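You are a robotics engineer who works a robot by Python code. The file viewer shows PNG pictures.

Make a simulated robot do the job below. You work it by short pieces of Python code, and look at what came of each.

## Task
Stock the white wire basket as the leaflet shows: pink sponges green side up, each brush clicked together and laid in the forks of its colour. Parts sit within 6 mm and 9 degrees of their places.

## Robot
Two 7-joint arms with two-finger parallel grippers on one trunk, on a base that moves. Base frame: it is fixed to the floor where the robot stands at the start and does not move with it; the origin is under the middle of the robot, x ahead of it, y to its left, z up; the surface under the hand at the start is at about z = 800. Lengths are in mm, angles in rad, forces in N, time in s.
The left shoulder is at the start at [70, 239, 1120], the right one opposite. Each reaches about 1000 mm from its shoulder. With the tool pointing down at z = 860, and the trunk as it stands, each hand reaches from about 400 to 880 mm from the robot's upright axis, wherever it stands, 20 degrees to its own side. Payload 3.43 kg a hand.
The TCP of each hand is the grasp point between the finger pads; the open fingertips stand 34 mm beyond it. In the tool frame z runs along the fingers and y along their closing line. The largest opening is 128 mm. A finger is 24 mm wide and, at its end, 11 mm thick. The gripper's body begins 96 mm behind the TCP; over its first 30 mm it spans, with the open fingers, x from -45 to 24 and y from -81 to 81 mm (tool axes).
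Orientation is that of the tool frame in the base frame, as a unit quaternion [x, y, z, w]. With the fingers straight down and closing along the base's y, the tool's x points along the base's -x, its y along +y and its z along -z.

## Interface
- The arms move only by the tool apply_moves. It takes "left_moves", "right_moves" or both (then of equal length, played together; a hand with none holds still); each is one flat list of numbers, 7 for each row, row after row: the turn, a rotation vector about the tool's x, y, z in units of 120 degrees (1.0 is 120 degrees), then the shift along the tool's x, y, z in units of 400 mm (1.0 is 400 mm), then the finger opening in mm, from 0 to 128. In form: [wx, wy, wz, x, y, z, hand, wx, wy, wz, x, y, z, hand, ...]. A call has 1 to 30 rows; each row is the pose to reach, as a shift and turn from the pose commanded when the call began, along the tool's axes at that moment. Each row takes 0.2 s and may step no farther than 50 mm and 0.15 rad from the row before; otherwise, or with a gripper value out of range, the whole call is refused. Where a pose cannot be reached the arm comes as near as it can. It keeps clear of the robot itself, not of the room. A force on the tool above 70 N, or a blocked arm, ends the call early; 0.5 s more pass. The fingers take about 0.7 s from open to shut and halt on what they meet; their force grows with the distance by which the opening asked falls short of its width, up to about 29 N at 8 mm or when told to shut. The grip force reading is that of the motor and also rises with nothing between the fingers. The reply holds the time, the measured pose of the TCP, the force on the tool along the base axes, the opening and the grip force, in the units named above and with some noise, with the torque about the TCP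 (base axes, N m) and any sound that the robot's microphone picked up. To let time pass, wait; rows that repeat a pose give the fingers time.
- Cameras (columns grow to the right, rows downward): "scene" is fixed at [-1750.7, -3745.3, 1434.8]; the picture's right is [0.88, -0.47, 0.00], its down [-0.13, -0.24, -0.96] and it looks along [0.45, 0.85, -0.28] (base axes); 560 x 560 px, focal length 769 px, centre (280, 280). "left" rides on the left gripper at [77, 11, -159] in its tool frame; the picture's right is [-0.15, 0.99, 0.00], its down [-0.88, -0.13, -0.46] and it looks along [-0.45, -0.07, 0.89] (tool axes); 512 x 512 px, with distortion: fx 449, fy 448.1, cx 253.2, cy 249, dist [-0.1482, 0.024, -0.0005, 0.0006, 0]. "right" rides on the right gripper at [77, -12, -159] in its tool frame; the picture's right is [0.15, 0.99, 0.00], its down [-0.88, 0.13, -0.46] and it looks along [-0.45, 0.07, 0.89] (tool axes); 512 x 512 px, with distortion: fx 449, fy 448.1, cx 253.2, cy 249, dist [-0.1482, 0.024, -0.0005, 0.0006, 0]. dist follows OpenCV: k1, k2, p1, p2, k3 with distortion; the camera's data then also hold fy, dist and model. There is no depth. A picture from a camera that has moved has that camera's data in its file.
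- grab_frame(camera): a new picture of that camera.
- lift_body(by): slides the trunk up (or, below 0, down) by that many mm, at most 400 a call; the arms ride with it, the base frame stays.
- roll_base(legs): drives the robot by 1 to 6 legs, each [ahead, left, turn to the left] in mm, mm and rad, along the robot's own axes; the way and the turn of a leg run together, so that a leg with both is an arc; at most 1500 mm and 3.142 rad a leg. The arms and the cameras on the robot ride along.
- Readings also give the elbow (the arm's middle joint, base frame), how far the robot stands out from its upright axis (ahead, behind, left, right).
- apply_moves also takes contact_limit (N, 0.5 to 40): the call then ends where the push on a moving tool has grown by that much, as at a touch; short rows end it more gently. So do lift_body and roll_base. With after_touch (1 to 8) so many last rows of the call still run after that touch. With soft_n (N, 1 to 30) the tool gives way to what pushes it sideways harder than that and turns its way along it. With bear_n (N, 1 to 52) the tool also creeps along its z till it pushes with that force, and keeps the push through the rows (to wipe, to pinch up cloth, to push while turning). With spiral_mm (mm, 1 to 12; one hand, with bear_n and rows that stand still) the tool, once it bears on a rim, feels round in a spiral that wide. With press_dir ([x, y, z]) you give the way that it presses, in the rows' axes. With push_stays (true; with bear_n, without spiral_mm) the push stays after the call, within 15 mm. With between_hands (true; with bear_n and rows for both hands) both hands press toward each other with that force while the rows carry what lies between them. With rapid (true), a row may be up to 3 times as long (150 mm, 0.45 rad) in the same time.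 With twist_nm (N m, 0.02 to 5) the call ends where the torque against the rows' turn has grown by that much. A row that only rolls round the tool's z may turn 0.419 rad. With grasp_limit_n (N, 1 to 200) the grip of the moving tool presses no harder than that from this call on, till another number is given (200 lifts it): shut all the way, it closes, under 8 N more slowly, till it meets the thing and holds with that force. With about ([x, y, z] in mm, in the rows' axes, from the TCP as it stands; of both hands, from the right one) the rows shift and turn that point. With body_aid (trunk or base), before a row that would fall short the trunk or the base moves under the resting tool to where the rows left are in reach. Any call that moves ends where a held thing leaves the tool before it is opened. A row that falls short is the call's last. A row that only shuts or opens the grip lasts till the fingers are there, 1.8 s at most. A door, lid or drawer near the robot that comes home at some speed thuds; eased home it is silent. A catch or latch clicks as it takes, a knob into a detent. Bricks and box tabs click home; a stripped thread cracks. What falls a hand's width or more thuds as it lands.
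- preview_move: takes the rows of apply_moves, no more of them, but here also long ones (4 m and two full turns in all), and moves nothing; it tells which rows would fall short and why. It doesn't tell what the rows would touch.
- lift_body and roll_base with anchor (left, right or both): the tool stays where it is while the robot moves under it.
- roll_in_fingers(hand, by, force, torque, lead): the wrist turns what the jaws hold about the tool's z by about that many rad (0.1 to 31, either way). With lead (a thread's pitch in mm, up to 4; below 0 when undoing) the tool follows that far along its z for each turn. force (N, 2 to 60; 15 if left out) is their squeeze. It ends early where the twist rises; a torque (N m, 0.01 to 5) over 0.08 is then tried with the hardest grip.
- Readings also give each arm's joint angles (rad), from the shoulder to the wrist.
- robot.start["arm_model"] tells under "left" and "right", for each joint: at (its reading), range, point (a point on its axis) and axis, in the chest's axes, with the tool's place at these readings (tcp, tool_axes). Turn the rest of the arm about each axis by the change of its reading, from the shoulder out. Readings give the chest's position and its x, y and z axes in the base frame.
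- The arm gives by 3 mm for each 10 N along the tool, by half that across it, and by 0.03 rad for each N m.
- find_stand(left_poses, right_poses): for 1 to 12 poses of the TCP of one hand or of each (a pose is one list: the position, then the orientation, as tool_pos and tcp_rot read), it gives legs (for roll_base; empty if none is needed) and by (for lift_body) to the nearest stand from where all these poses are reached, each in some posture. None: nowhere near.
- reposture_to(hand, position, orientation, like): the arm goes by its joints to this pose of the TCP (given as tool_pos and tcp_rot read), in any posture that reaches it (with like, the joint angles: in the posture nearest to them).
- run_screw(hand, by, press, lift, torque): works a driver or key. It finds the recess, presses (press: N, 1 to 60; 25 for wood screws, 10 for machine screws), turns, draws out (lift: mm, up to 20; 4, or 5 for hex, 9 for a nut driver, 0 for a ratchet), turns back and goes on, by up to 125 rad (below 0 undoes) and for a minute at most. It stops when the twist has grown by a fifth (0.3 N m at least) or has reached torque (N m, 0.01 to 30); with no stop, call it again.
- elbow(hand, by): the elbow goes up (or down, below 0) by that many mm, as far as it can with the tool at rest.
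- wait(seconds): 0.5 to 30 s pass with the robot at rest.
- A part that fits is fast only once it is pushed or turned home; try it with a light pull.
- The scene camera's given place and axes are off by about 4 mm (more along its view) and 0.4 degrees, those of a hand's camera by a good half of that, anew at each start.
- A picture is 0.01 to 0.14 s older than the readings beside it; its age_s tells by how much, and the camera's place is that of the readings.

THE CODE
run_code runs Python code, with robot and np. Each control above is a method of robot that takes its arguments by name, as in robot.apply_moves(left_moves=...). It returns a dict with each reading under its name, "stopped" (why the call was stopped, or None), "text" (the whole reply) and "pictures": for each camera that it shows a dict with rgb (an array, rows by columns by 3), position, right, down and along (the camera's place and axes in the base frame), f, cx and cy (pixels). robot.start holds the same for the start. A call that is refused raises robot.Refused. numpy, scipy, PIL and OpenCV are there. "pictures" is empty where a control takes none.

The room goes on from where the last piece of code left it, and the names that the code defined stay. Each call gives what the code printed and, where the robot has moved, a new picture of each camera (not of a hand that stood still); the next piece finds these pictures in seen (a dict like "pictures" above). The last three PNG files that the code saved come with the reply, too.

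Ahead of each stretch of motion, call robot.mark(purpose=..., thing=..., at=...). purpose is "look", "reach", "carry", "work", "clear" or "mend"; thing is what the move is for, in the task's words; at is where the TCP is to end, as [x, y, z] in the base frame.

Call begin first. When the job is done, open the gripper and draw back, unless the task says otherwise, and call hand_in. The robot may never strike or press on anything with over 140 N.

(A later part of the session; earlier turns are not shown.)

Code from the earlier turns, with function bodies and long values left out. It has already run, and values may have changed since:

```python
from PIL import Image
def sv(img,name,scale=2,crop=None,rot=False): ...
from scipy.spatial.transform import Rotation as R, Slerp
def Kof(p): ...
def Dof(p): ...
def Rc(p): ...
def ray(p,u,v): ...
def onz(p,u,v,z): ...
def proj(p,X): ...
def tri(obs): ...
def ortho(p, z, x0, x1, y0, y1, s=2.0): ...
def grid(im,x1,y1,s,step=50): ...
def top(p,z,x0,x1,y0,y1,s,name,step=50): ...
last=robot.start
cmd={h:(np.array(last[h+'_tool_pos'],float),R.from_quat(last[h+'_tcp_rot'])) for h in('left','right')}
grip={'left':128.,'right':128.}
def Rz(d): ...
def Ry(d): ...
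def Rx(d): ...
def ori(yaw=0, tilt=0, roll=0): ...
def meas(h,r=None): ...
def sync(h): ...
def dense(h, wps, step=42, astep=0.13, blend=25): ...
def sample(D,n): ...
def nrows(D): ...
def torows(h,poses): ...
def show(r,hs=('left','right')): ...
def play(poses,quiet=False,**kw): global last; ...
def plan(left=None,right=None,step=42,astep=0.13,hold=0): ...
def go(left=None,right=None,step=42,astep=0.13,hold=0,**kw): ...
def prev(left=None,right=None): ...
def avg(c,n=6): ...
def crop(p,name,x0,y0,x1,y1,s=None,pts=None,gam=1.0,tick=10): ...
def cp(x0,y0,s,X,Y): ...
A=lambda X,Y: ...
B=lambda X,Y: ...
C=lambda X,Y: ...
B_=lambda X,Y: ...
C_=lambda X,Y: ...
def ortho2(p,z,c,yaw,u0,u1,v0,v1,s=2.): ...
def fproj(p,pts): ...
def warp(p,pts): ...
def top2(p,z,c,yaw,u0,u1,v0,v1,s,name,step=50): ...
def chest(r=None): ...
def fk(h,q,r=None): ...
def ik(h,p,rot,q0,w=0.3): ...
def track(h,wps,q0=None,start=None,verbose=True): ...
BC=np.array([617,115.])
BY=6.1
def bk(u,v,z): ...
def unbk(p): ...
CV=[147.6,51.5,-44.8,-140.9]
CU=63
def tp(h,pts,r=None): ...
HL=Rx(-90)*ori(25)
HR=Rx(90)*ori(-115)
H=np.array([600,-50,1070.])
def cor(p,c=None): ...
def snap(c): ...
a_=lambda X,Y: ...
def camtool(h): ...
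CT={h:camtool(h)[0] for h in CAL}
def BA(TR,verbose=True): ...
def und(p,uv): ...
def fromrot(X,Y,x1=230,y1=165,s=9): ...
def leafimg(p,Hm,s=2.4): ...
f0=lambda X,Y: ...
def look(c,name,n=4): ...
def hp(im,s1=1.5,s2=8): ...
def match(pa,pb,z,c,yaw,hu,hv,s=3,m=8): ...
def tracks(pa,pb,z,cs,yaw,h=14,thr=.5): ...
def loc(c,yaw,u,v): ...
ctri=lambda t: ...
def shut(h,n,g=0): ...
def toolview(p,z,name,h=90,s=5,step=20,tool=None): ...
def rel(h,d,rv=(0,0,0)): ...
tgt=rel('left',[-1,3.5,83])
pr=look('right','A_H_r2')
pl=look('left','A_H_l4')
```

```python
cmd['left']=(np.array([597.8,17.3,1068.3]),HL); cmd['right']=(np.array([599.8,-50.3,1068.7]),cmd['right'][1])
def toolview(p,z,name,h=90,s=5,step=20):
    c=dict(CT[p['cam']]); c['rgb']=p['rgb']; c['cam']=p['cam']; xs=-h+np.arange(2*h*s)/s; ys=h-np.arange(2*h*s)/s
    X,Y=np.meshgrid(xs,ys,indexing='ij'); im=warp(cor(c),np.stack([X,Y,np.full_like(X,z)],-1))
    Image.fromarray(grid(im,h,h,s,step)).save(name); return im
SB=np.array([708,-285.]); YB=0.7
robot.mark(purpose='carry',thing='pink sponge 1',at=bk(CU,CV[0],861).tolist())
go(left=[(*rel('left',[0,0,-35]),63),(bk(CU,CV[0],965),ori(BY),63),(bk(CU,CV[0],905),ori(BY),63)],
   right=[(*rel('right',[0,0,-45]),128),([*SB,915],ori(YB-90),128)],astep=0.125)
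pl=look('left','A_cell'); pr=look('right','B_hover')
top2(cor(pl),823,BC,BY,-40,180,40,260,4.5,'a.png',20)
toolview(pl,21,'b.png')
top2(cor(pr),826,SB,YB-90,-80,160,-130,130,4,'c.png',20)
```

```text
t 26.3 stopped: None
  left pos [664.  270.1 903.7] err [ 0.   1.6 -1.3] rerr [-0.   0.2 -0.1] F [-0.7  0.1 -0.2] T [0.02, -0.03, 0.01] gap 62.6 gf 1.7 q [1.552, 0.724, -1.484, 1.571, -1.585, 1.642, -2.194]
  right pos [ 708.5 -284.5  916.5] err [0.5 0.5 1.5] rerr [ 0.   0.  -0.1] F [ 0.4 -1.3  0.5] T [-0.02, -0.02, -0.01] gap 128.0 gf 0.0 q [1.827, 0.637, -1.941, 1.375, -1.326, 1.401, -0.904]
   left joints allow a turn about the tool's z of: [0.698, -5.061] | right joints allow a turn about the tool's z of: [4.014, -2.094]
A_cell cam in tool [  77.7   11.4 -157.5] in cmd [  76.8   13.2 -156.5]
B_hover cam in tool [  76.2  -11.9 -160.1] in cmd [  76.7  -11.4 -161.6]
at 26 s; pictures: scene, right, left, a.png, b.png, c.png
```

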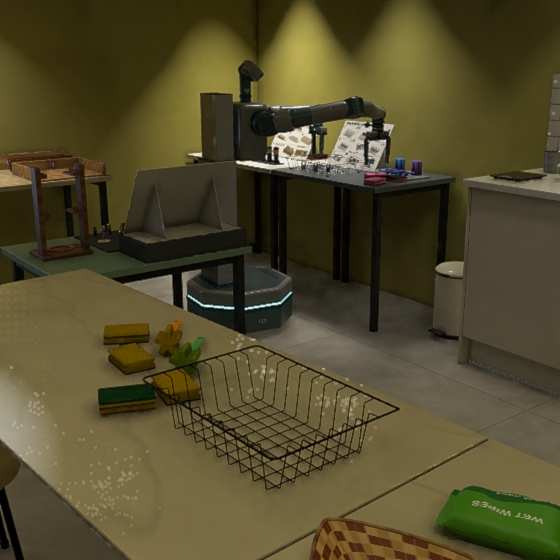

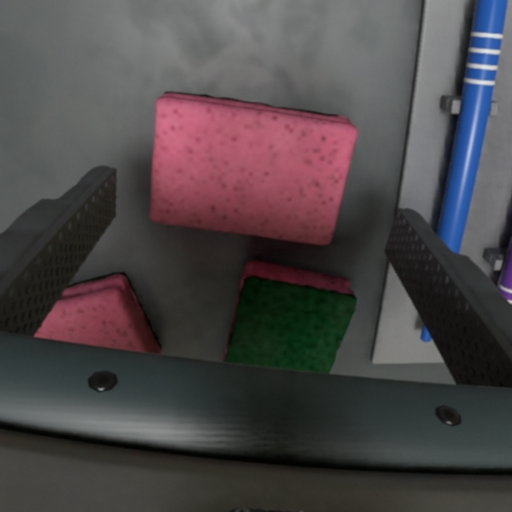

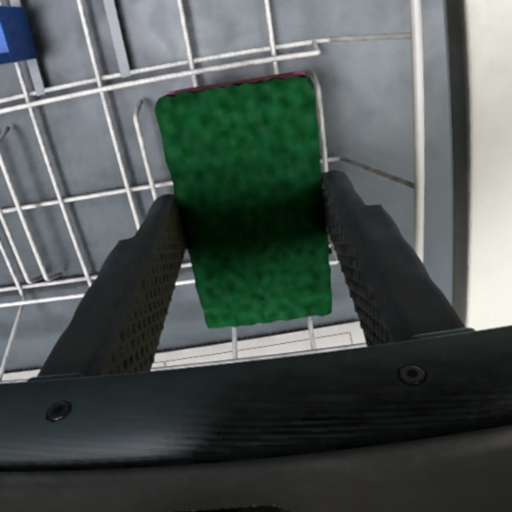

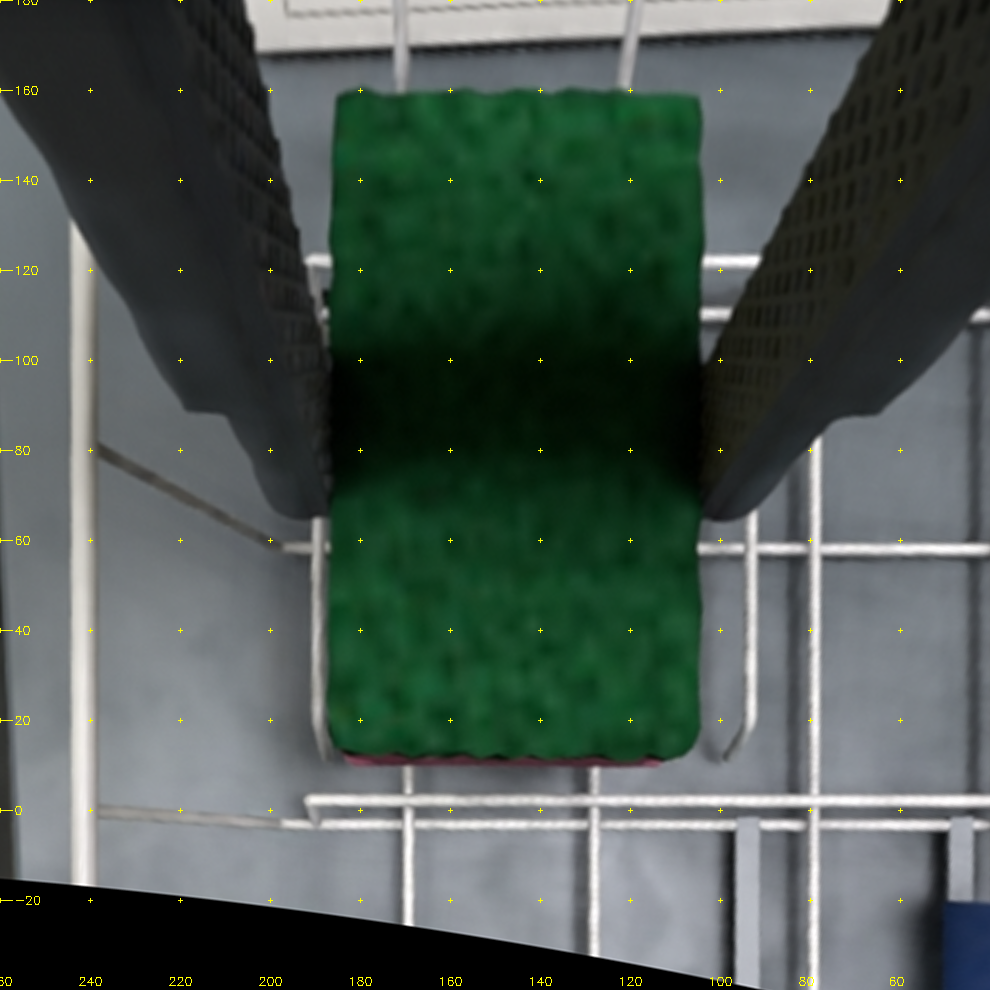

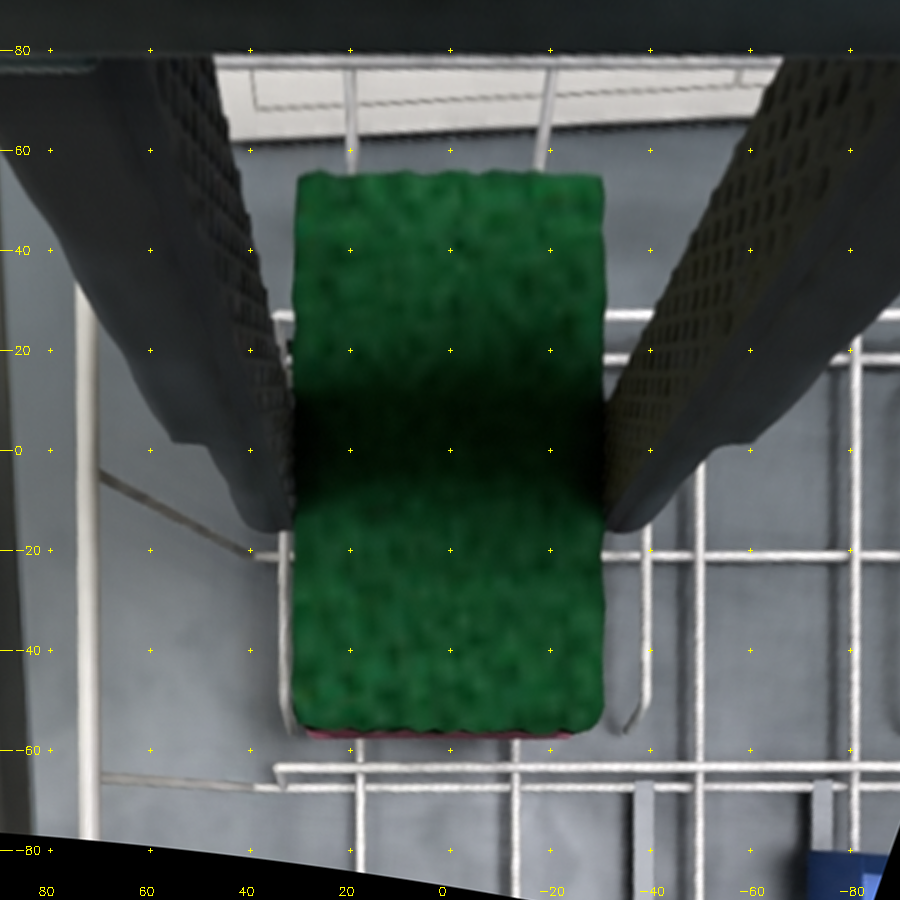

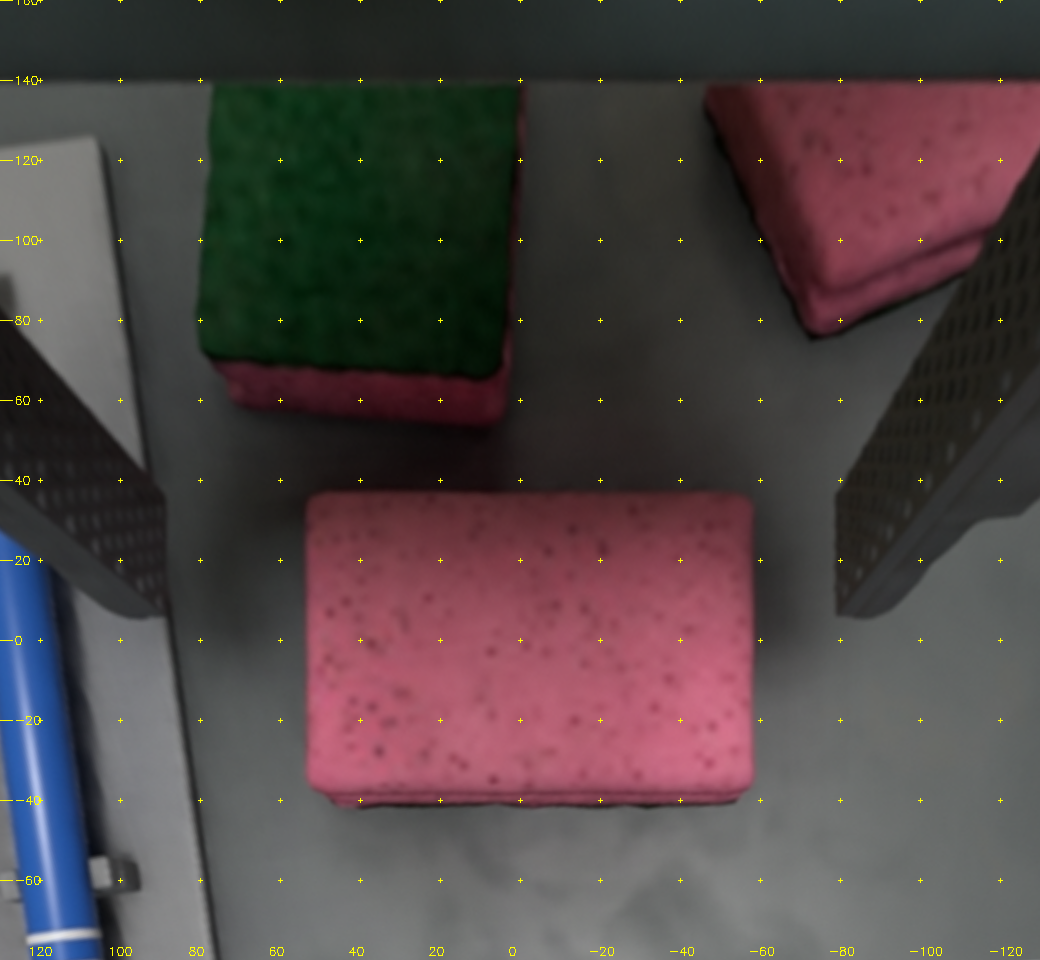

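```python
go(left=[(bk(62.2,146.3,861.5),ori(BY),63)],step=20,contact_limit=4)
pl=look('left','A_set')
toolview(pl,21,'b.png'); top2(cor(pl),823,BC,BY,-40,180,40,260,4.5,'a.png',20)
```

```text
t 28.9 stopped: stopped in row 3 (left hand): the force on the tool changed by as much as was asked; the commanded pose now lies on the row's line, as far along as the tool got
  left pos [663.1 267.5 863.2] err [-0.2  0.4  1.7] rerr [-0.1  0.1 -0.1] F [0.8 1.  0.2] T [0.04, 0.03, 0.02] gap 63.0 gf 1.1 q [1.494, 0.726, -1.499, 1.576, -1.63, 1.587, -2.192]
   left joints allow a turn about the tool's z of: [0.698, -5.236] | stopped in row 3 (left hand): the force on the tool changed by as much as was asked; the commanded pose now lies on the row's line, as far along as the tool got
A_set cam in tool [  77.    12.1 -158.6] in cmd [  77.    12.1 -158.6]
at 29 s; pictures: scene, left, b.png, a.png
```

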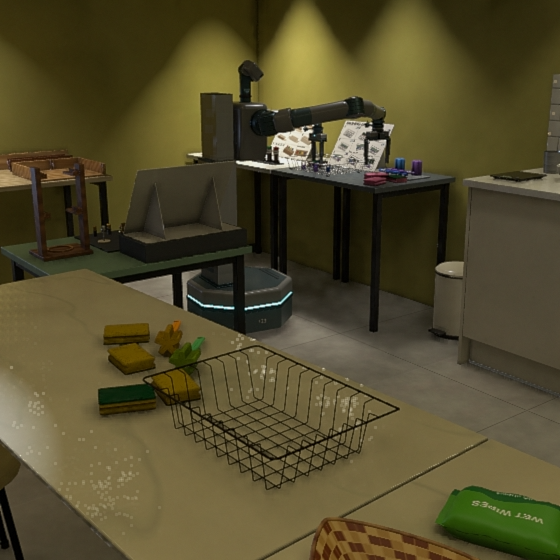

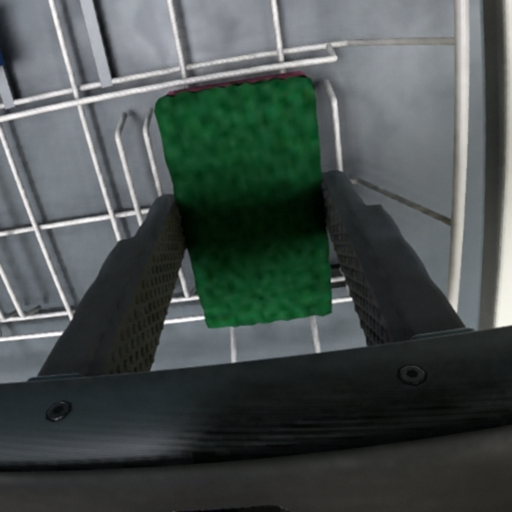

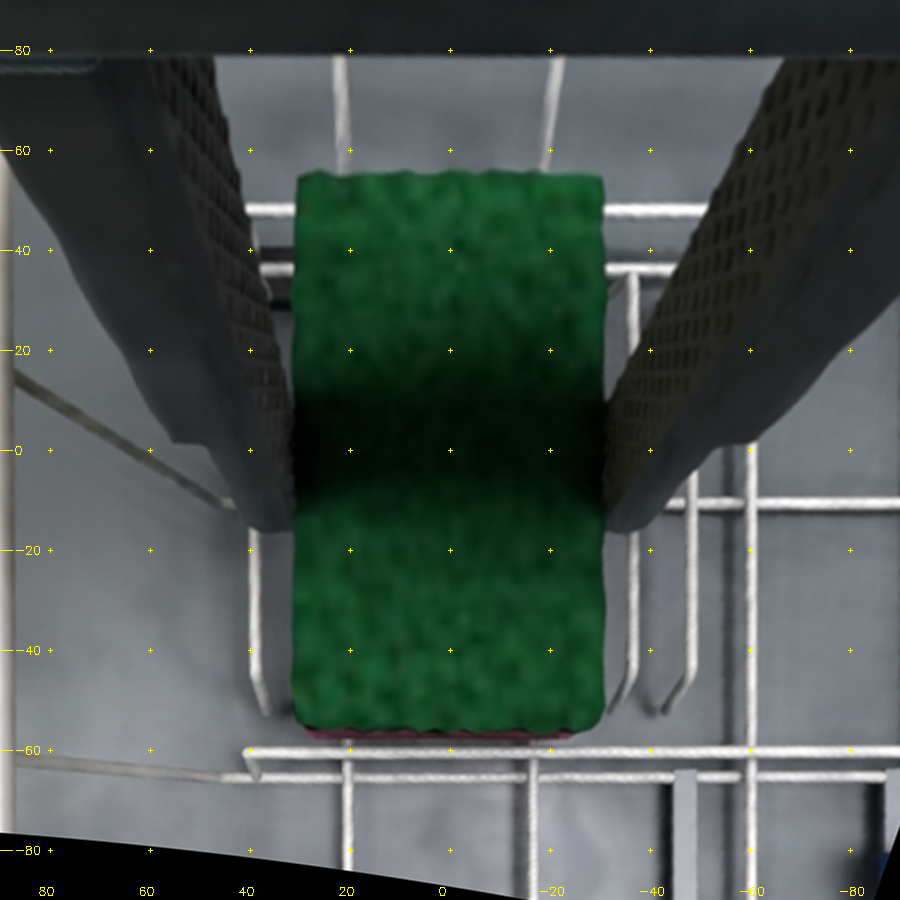

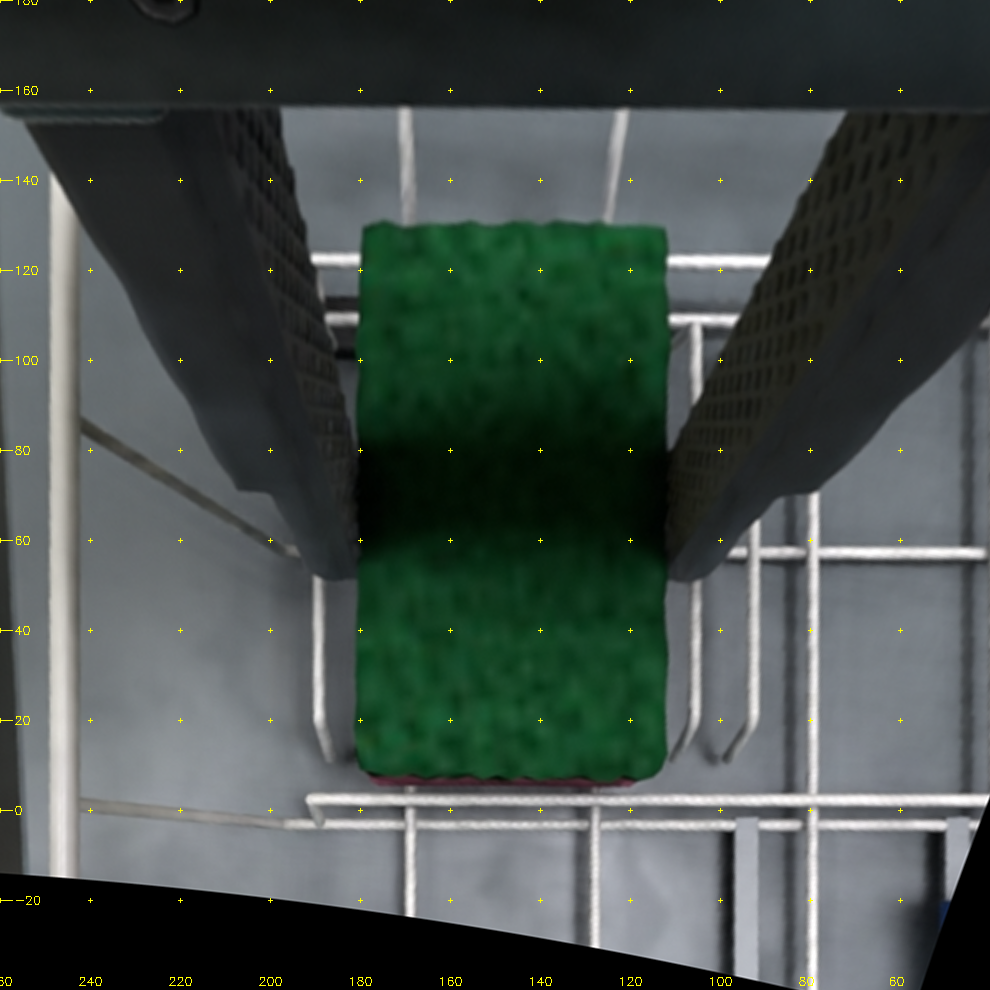

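```python
cmd['left']=(bk(62.2,146.3,863.5),ori(BY))
robot.mark(purpose='clear',thing='pink sponge 1',at=bk(62,146.5,940).tolist())
play({'left':[(*cmd['left'],86)]},quiet=True)
SB2=loc(SB,YB-90,-1.2,-2.4)
cmd['right']=(cmd['right'][0]+[0.3,0.3,1.0],cmd['right'][1])
go(left=[(bk(62.2,146.3,945),ori(BY),90)],right=[([*SB2,841],ori(YB-90),128)],step=30)
pl=look('left','A_done'); pr=look('right','B_down')
top2(cor(pl),841,BC,BY,-120,180,-40,260,3.3,'a.png',20); toolview(pr,13,'b.png');
```

```text
t 30.8 stopped: None
  left pos [665.2 268.2 944.7] err [ 1.9  1.1 -0.3] rerr [-0.1  0.2 -0.3] F [ 0.5  0.  -0.1] T [-0.03, -0.02, 0.01] gap 90.2 gf 0.1 q [1.6, 0.716, -1.45, 1.559, -1.55, 1.707, -2.194]
  right pos [ 705.6 -283.7  840.7] err [ 0.   0.1 -0.3] rerr [ 0.   0.  -0.1] F [ 0.7 -0.5 -0.5] T [0.03, -0.02, 0.0] gap 128.0 gf 0.1 q [1.717, 0.637, -1.957, 1.384, -1.396, 1.3, -0.883]
   left joints allow a turn about the tool's z of: [0.698, -5.236] | right joints allow a turn about the tool's z of: [4.014, -2.094]
A_done cam in tool [  77.5   10.9 -158.2] in cmd [  74.8   12.4 -158.2]
B_down cam in tool [  75.7   -9.9 -160.3] in cmd [  75.9   -9.9 -160. ]
at 31 s; pictures: scene, right, left, a.png, b.png
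```

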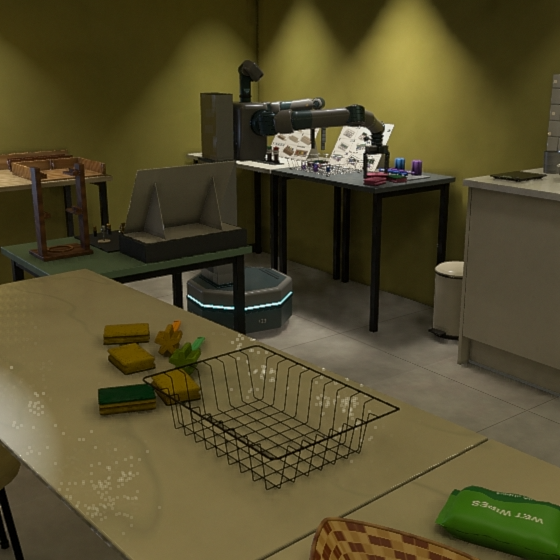

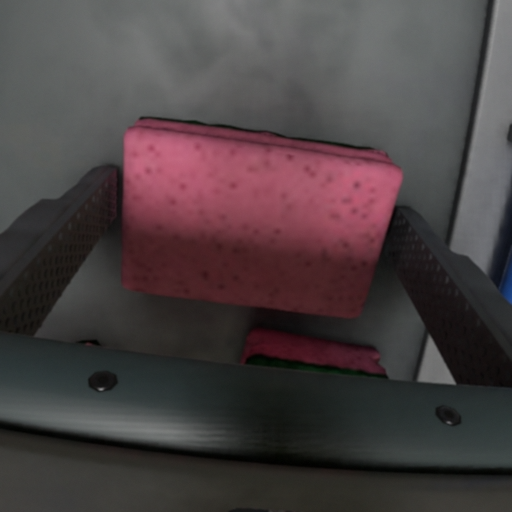

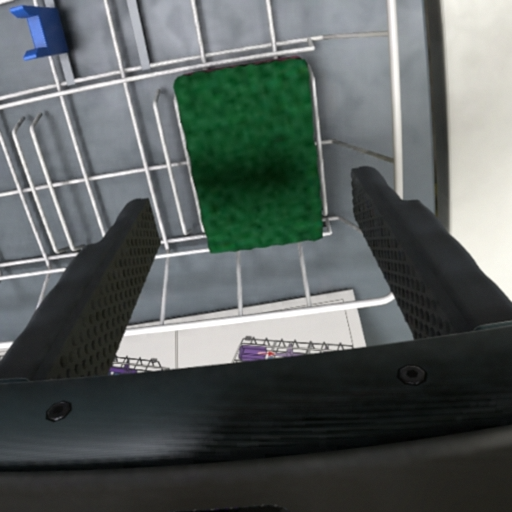

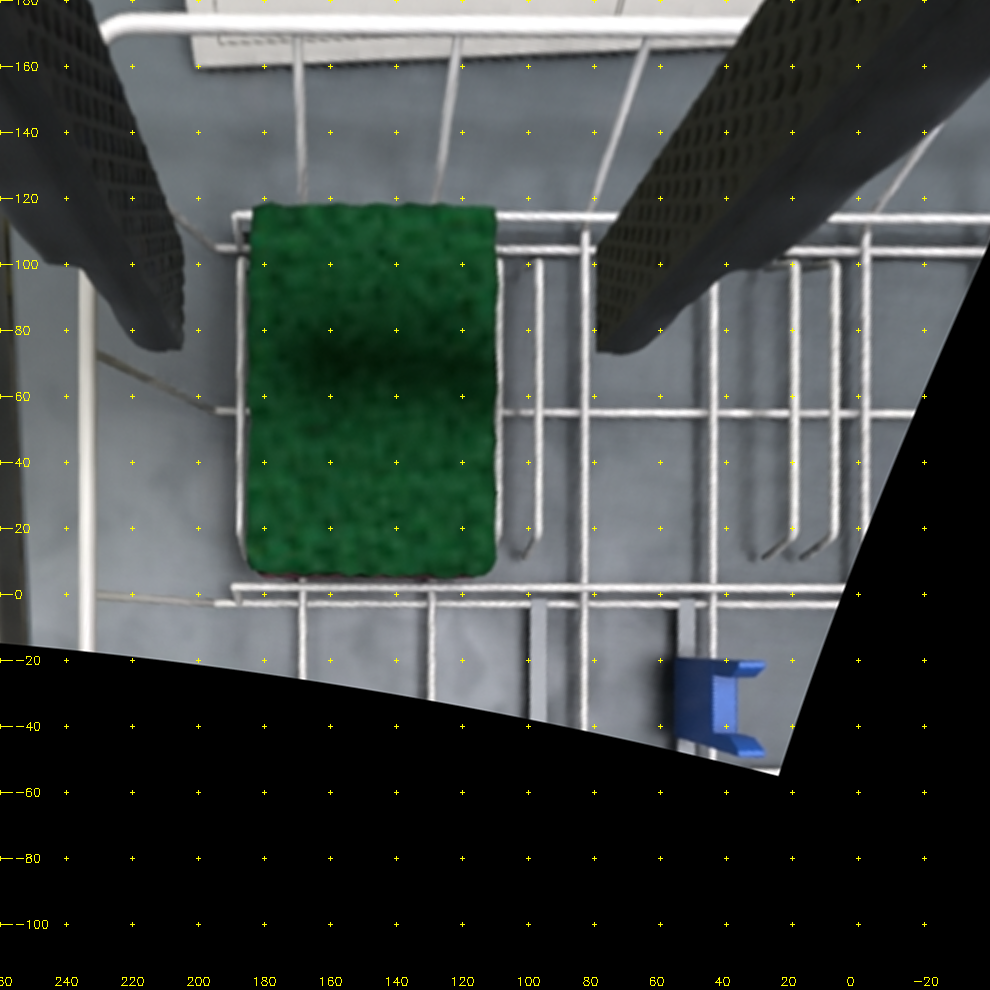

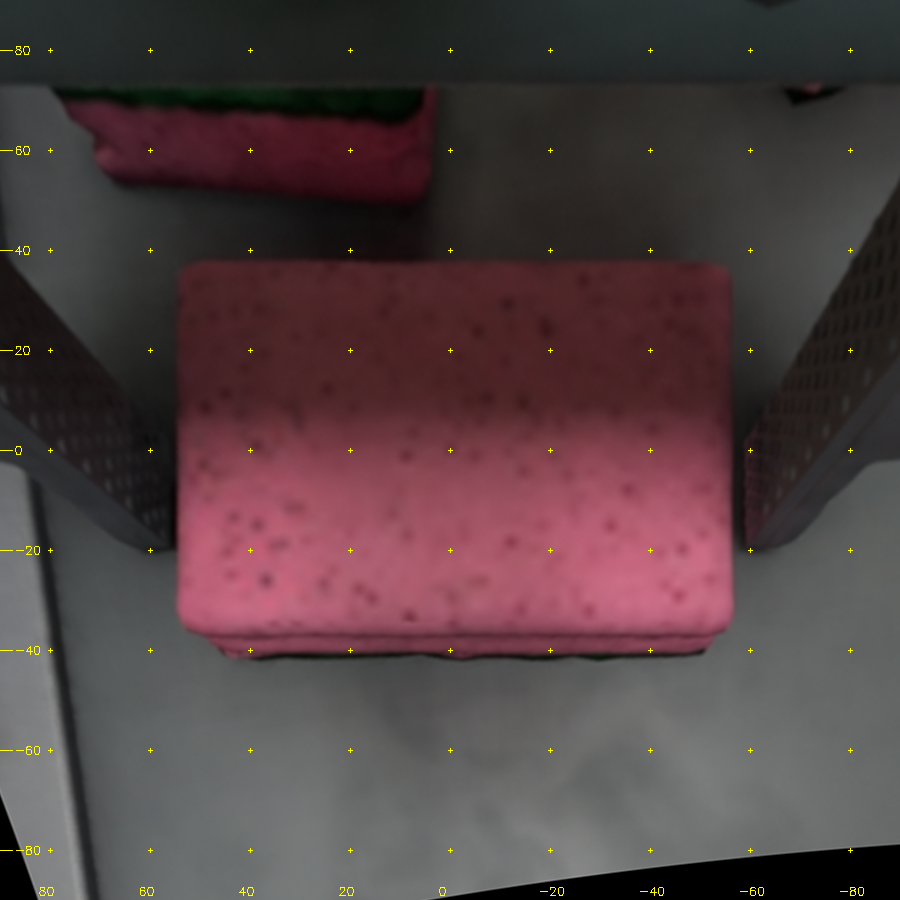

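```python
robot.mark(purpose='reach',thing='pink sponge 2',at=cmd['right'][0].tolist())
play({'right':[(*cmd['right'],96)]},grasp_limit_n=16)
pr=look('right','B_grip'); toolview(pr,13,'b.png');
```

```text
t 32.7 stopped: None
  right pos [ 705.7 -284.   842.7] err [ 0.1 -0.2  1.7] rerr [0.1 0.2 0.1] F [0.2 0.8 1.5] T [-0.04, 0.02, -0.01] gap 98.2 gf 7.9 q [1.717, 0.635, -1.955, 1.382, -1.393, 1.304, -0.885]
   right joints allow a turn about the tool's z of: [4.014, -2.094]
B_grip cam in tool [  76.2  -11.7 -160.2] in cmd [  75.8  -11.1 -162.1]
at 33 s; pictures: scene, right, b.png
```

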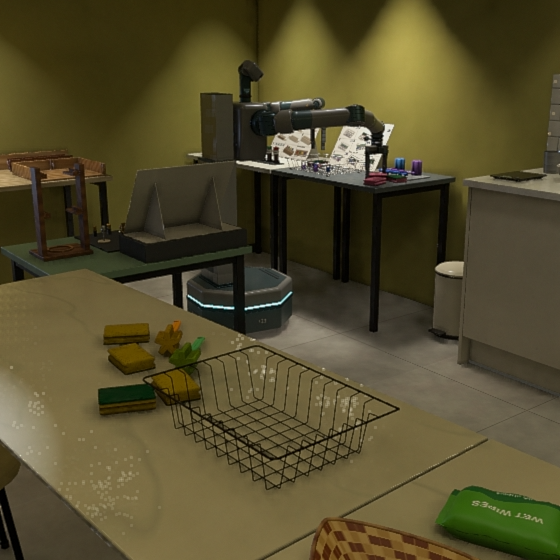

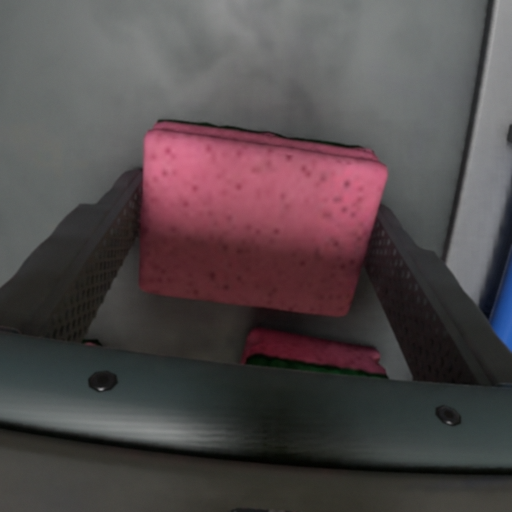

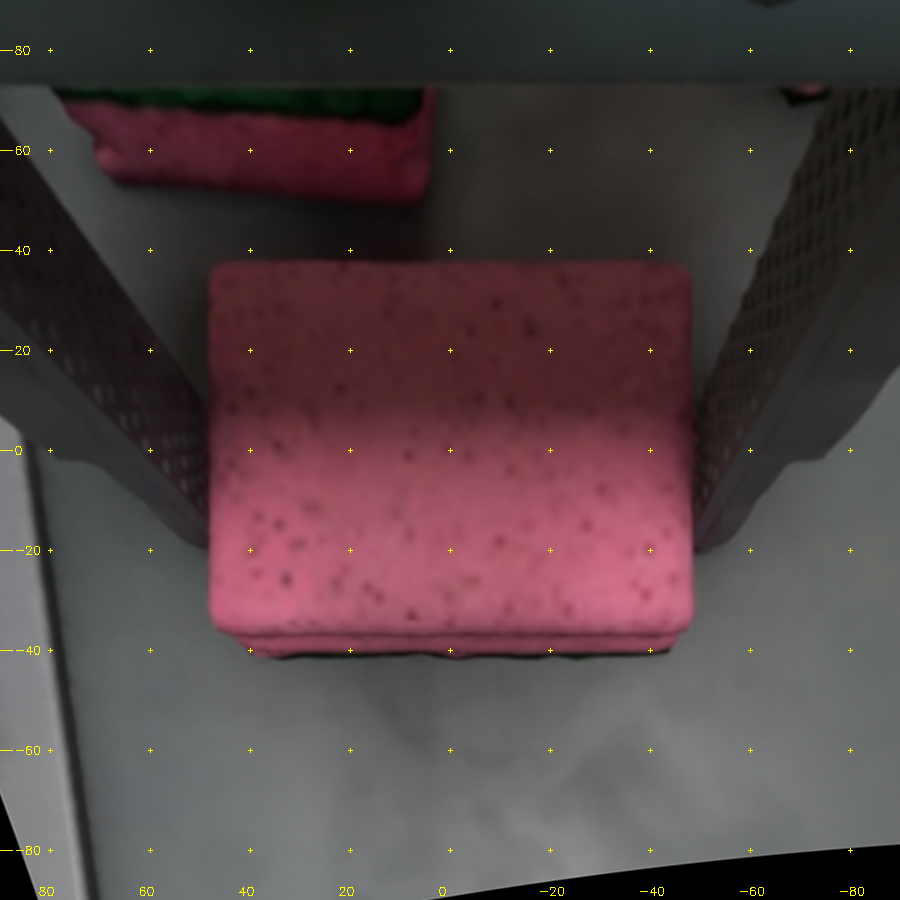

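```python
robot.mark(purpose='carry',thing='pink sponge 2',at=H.tolist())
go(right=[([*SB2,900],ori(YB-90),96),(H,HR,96)],left=[(H+[0,135,0],HL,96)],astep=0.125)
pr=look('right','B_H_r'); pl=look('left','B_H_l')
toolview(pl,91,'a.png'); toolview(pr,13,'b.png');
```

```text
t 33.6 stopped: stopped in row 3 (right hand): the held thing left the tool; the commanded pose is now the measured one
  left pos [664.6 264.5 945.9] err [  64.6  179.5 -124.1] rerr [ 87.2 -14.3 -14.9] F [-0.2 -0.1  0.2] T [0.04, 0.02, 0.02] gap 90.2 gf 0.1 q [1.597, 0.719, -1.436, 1.553, -1.527, 1.705, -2.192]
  right pos [ 706.6 -283.5  850.3] err [ 106.6 -233.5 -219.7] rerr [-88.1 -20.   20.5] F [-0.6  0.7  3.6] T [0.03, 0.1, -0.01] gap 99.2 gf 9.1 q [1.742, 0.634, -1.963, 1.382, -1.375, 1.314, -0.888]
   left joints allow a turn about the tool's z of: [0.698, -5.236] | right joints allow a turn about the tool's z of: [4.014, -2.094] | stopped in row 3 (right hand): the held thing left the tool; the commanded pose is now the measured one
B_H_r cam in tool [  76.5  -10.3 -161.1] in cmd [  76.5  -10.3 -161.1]
B_H_l cam in tool [  76.8   11.2 -158.8] in cmd [  76.8   11.2 -158.8]
at 34 s; pictures: scene, right, left, a.png, b.png
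```

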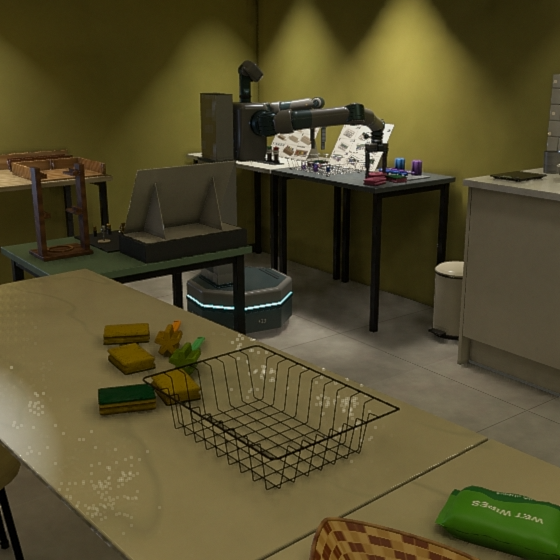

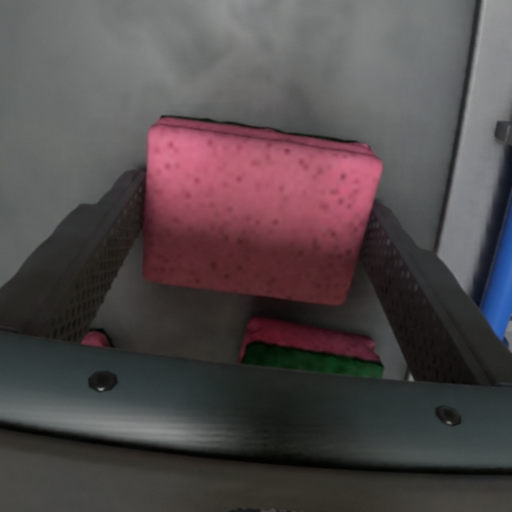

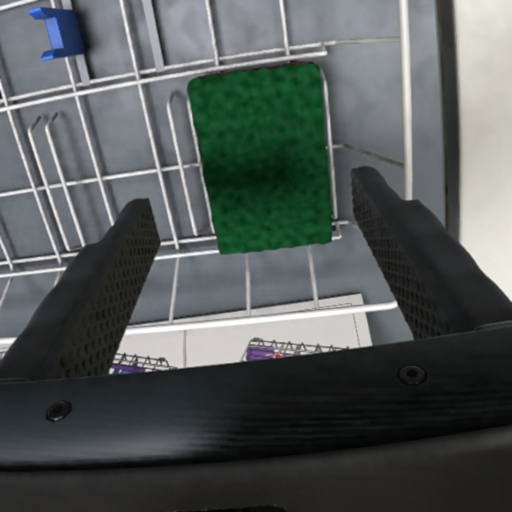

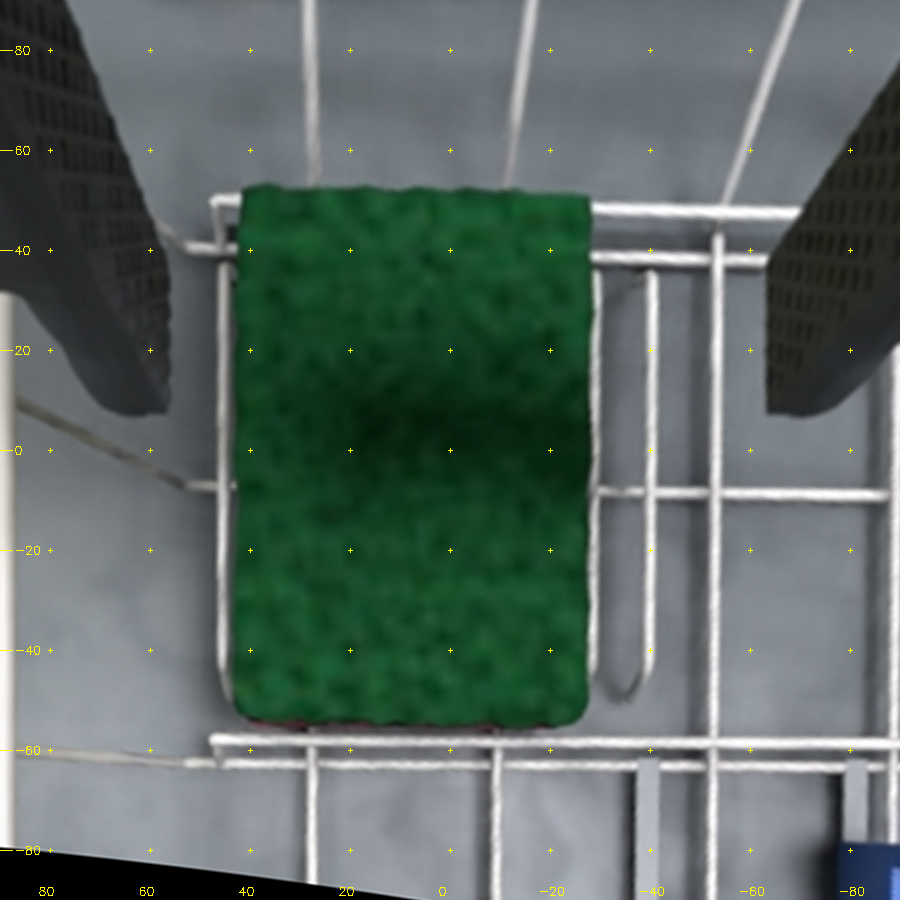

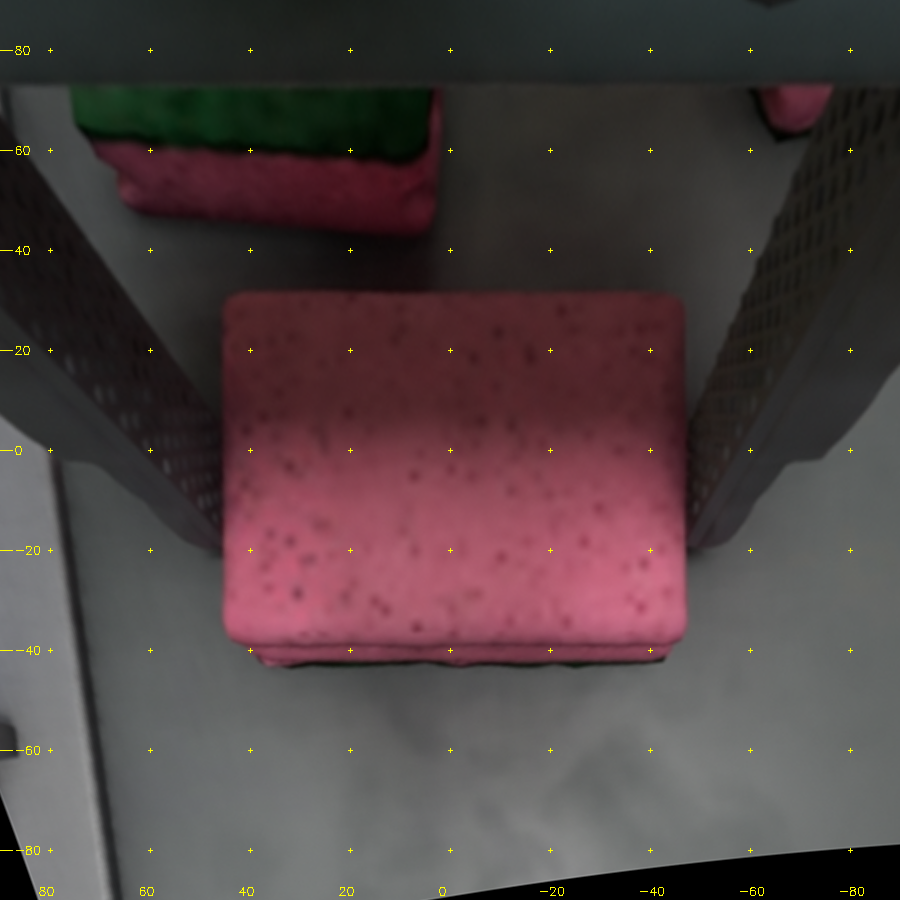

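```python
grip['left']=90
cmd['right']=(cmd['right'][0],ori(YB-90))
robot.mark(purpose='mend',thing='pink sponge 2',at=[*SB2,900])
shut('right',7)
pr=look('right','B_grip2'); toolview(pr,21,'b.png');
```

```text
t 35.3 stopped: None
  right pos [ 705.  -284.1  851.5] err [-1.6 -0.6  1.2] rerr [0.1 0.4 0.1] F [0.8 1.2 4.5] T [0.04, -0.07, 0.01] gap 89.2 gf 5.4 q [1.74, 0.635, -1.963, 1.381, -1.374, 1.314, -0.89]
   right joints allow a turn about the tool's z of: [4.014, -2.094]
B_grip2 cam in tool [  77.2  -11.  -159.1] in cmd [  76.3  -11.7 -160.5]
at 35 s; pictures: scene, right, b.png
```

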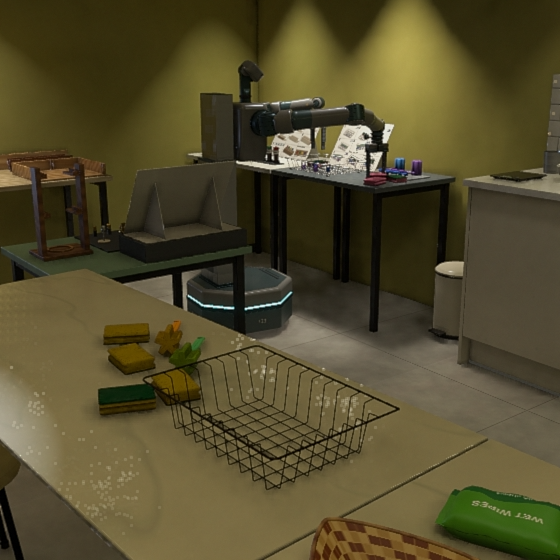

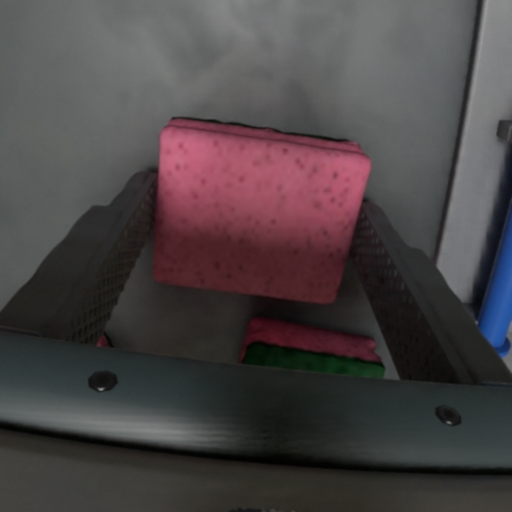

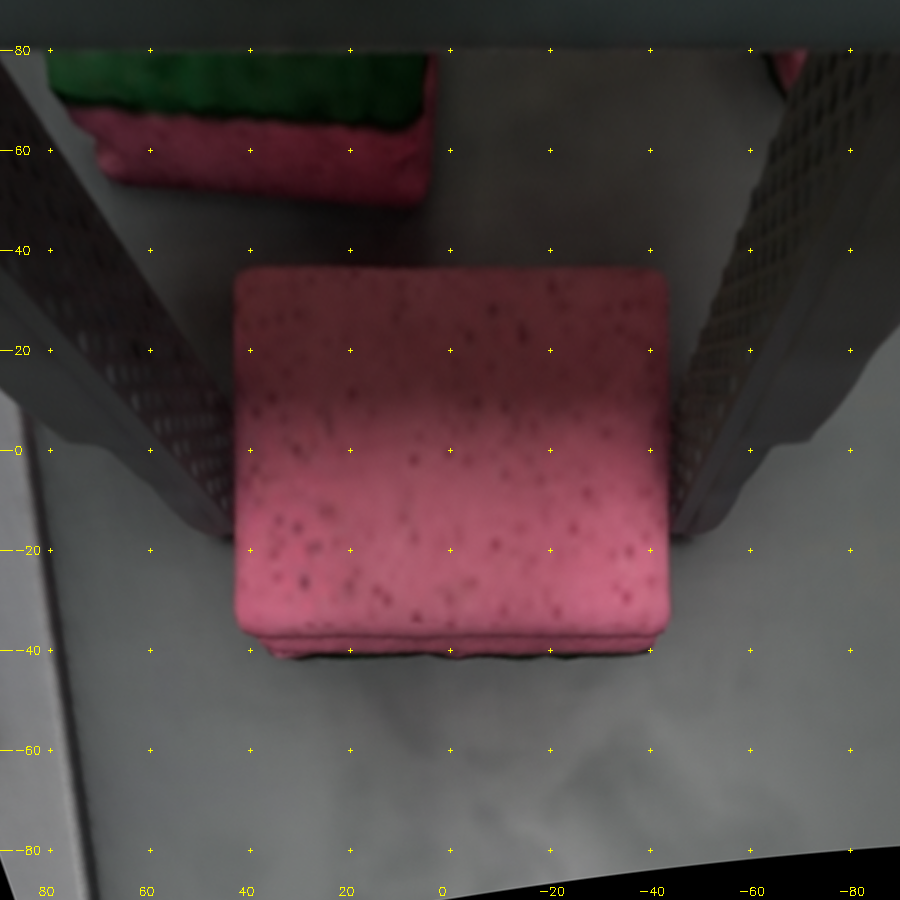

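```python
robot.mark(purpose='carry',thing='pink sponge 2',at=H.tolist())
go(right=[([*SB2,905],ori(YB-90),0),(H,HR,0)],left=[(H+[0,143,0],HL,96)],astep=0.125)
pr=look('right','B_H_r'); pl=look('left','B_H_l')
toolview(pl,90,'a.png'); toolview(pr,22,'b.png');
```

```text
t 40.2 stopped: None
  left pos [ 599.4   92.5 1070.7] err [-0.6 -0.5  0.7] rerr [ 0.5 -0.2 -0.3] F [ 0.3 -0.9 -0.4] T [0.01, 0.01, 0.01] gap 96.1 gf 0.1 q [1.009, 0.812, -0.86, 1.787, -0.653, 0.85, -2.246]
  right pos [ 598.4  -50.4 1070.2] err [-1.6 -0.4  0.2] rerr [-0.2  0.   0.1] F [ 1.1 -0.5  0.7] T [0.01, 0.02, -0.01] gap 75.7 gf 4.7 q [1.283, 0.836, -1.283, 1.808, -0.326, 0.648, -0.944]
   left joints allow a turn about the tool's z of: [1.047, -6.283] | right joints allow a turn about the tool's z of: [5.061, -2.618]
B_H_r cam in tool [  78.9  -11.5 -158.7] in cmd [  78.9  -13.  -158.9]
B_H_l cam in tool [  75.4   14.  -159.2] in cmd [  76.1   12.2 -158.9]
at 40 s; pictures: scene, right, left, a.png, b.png
```

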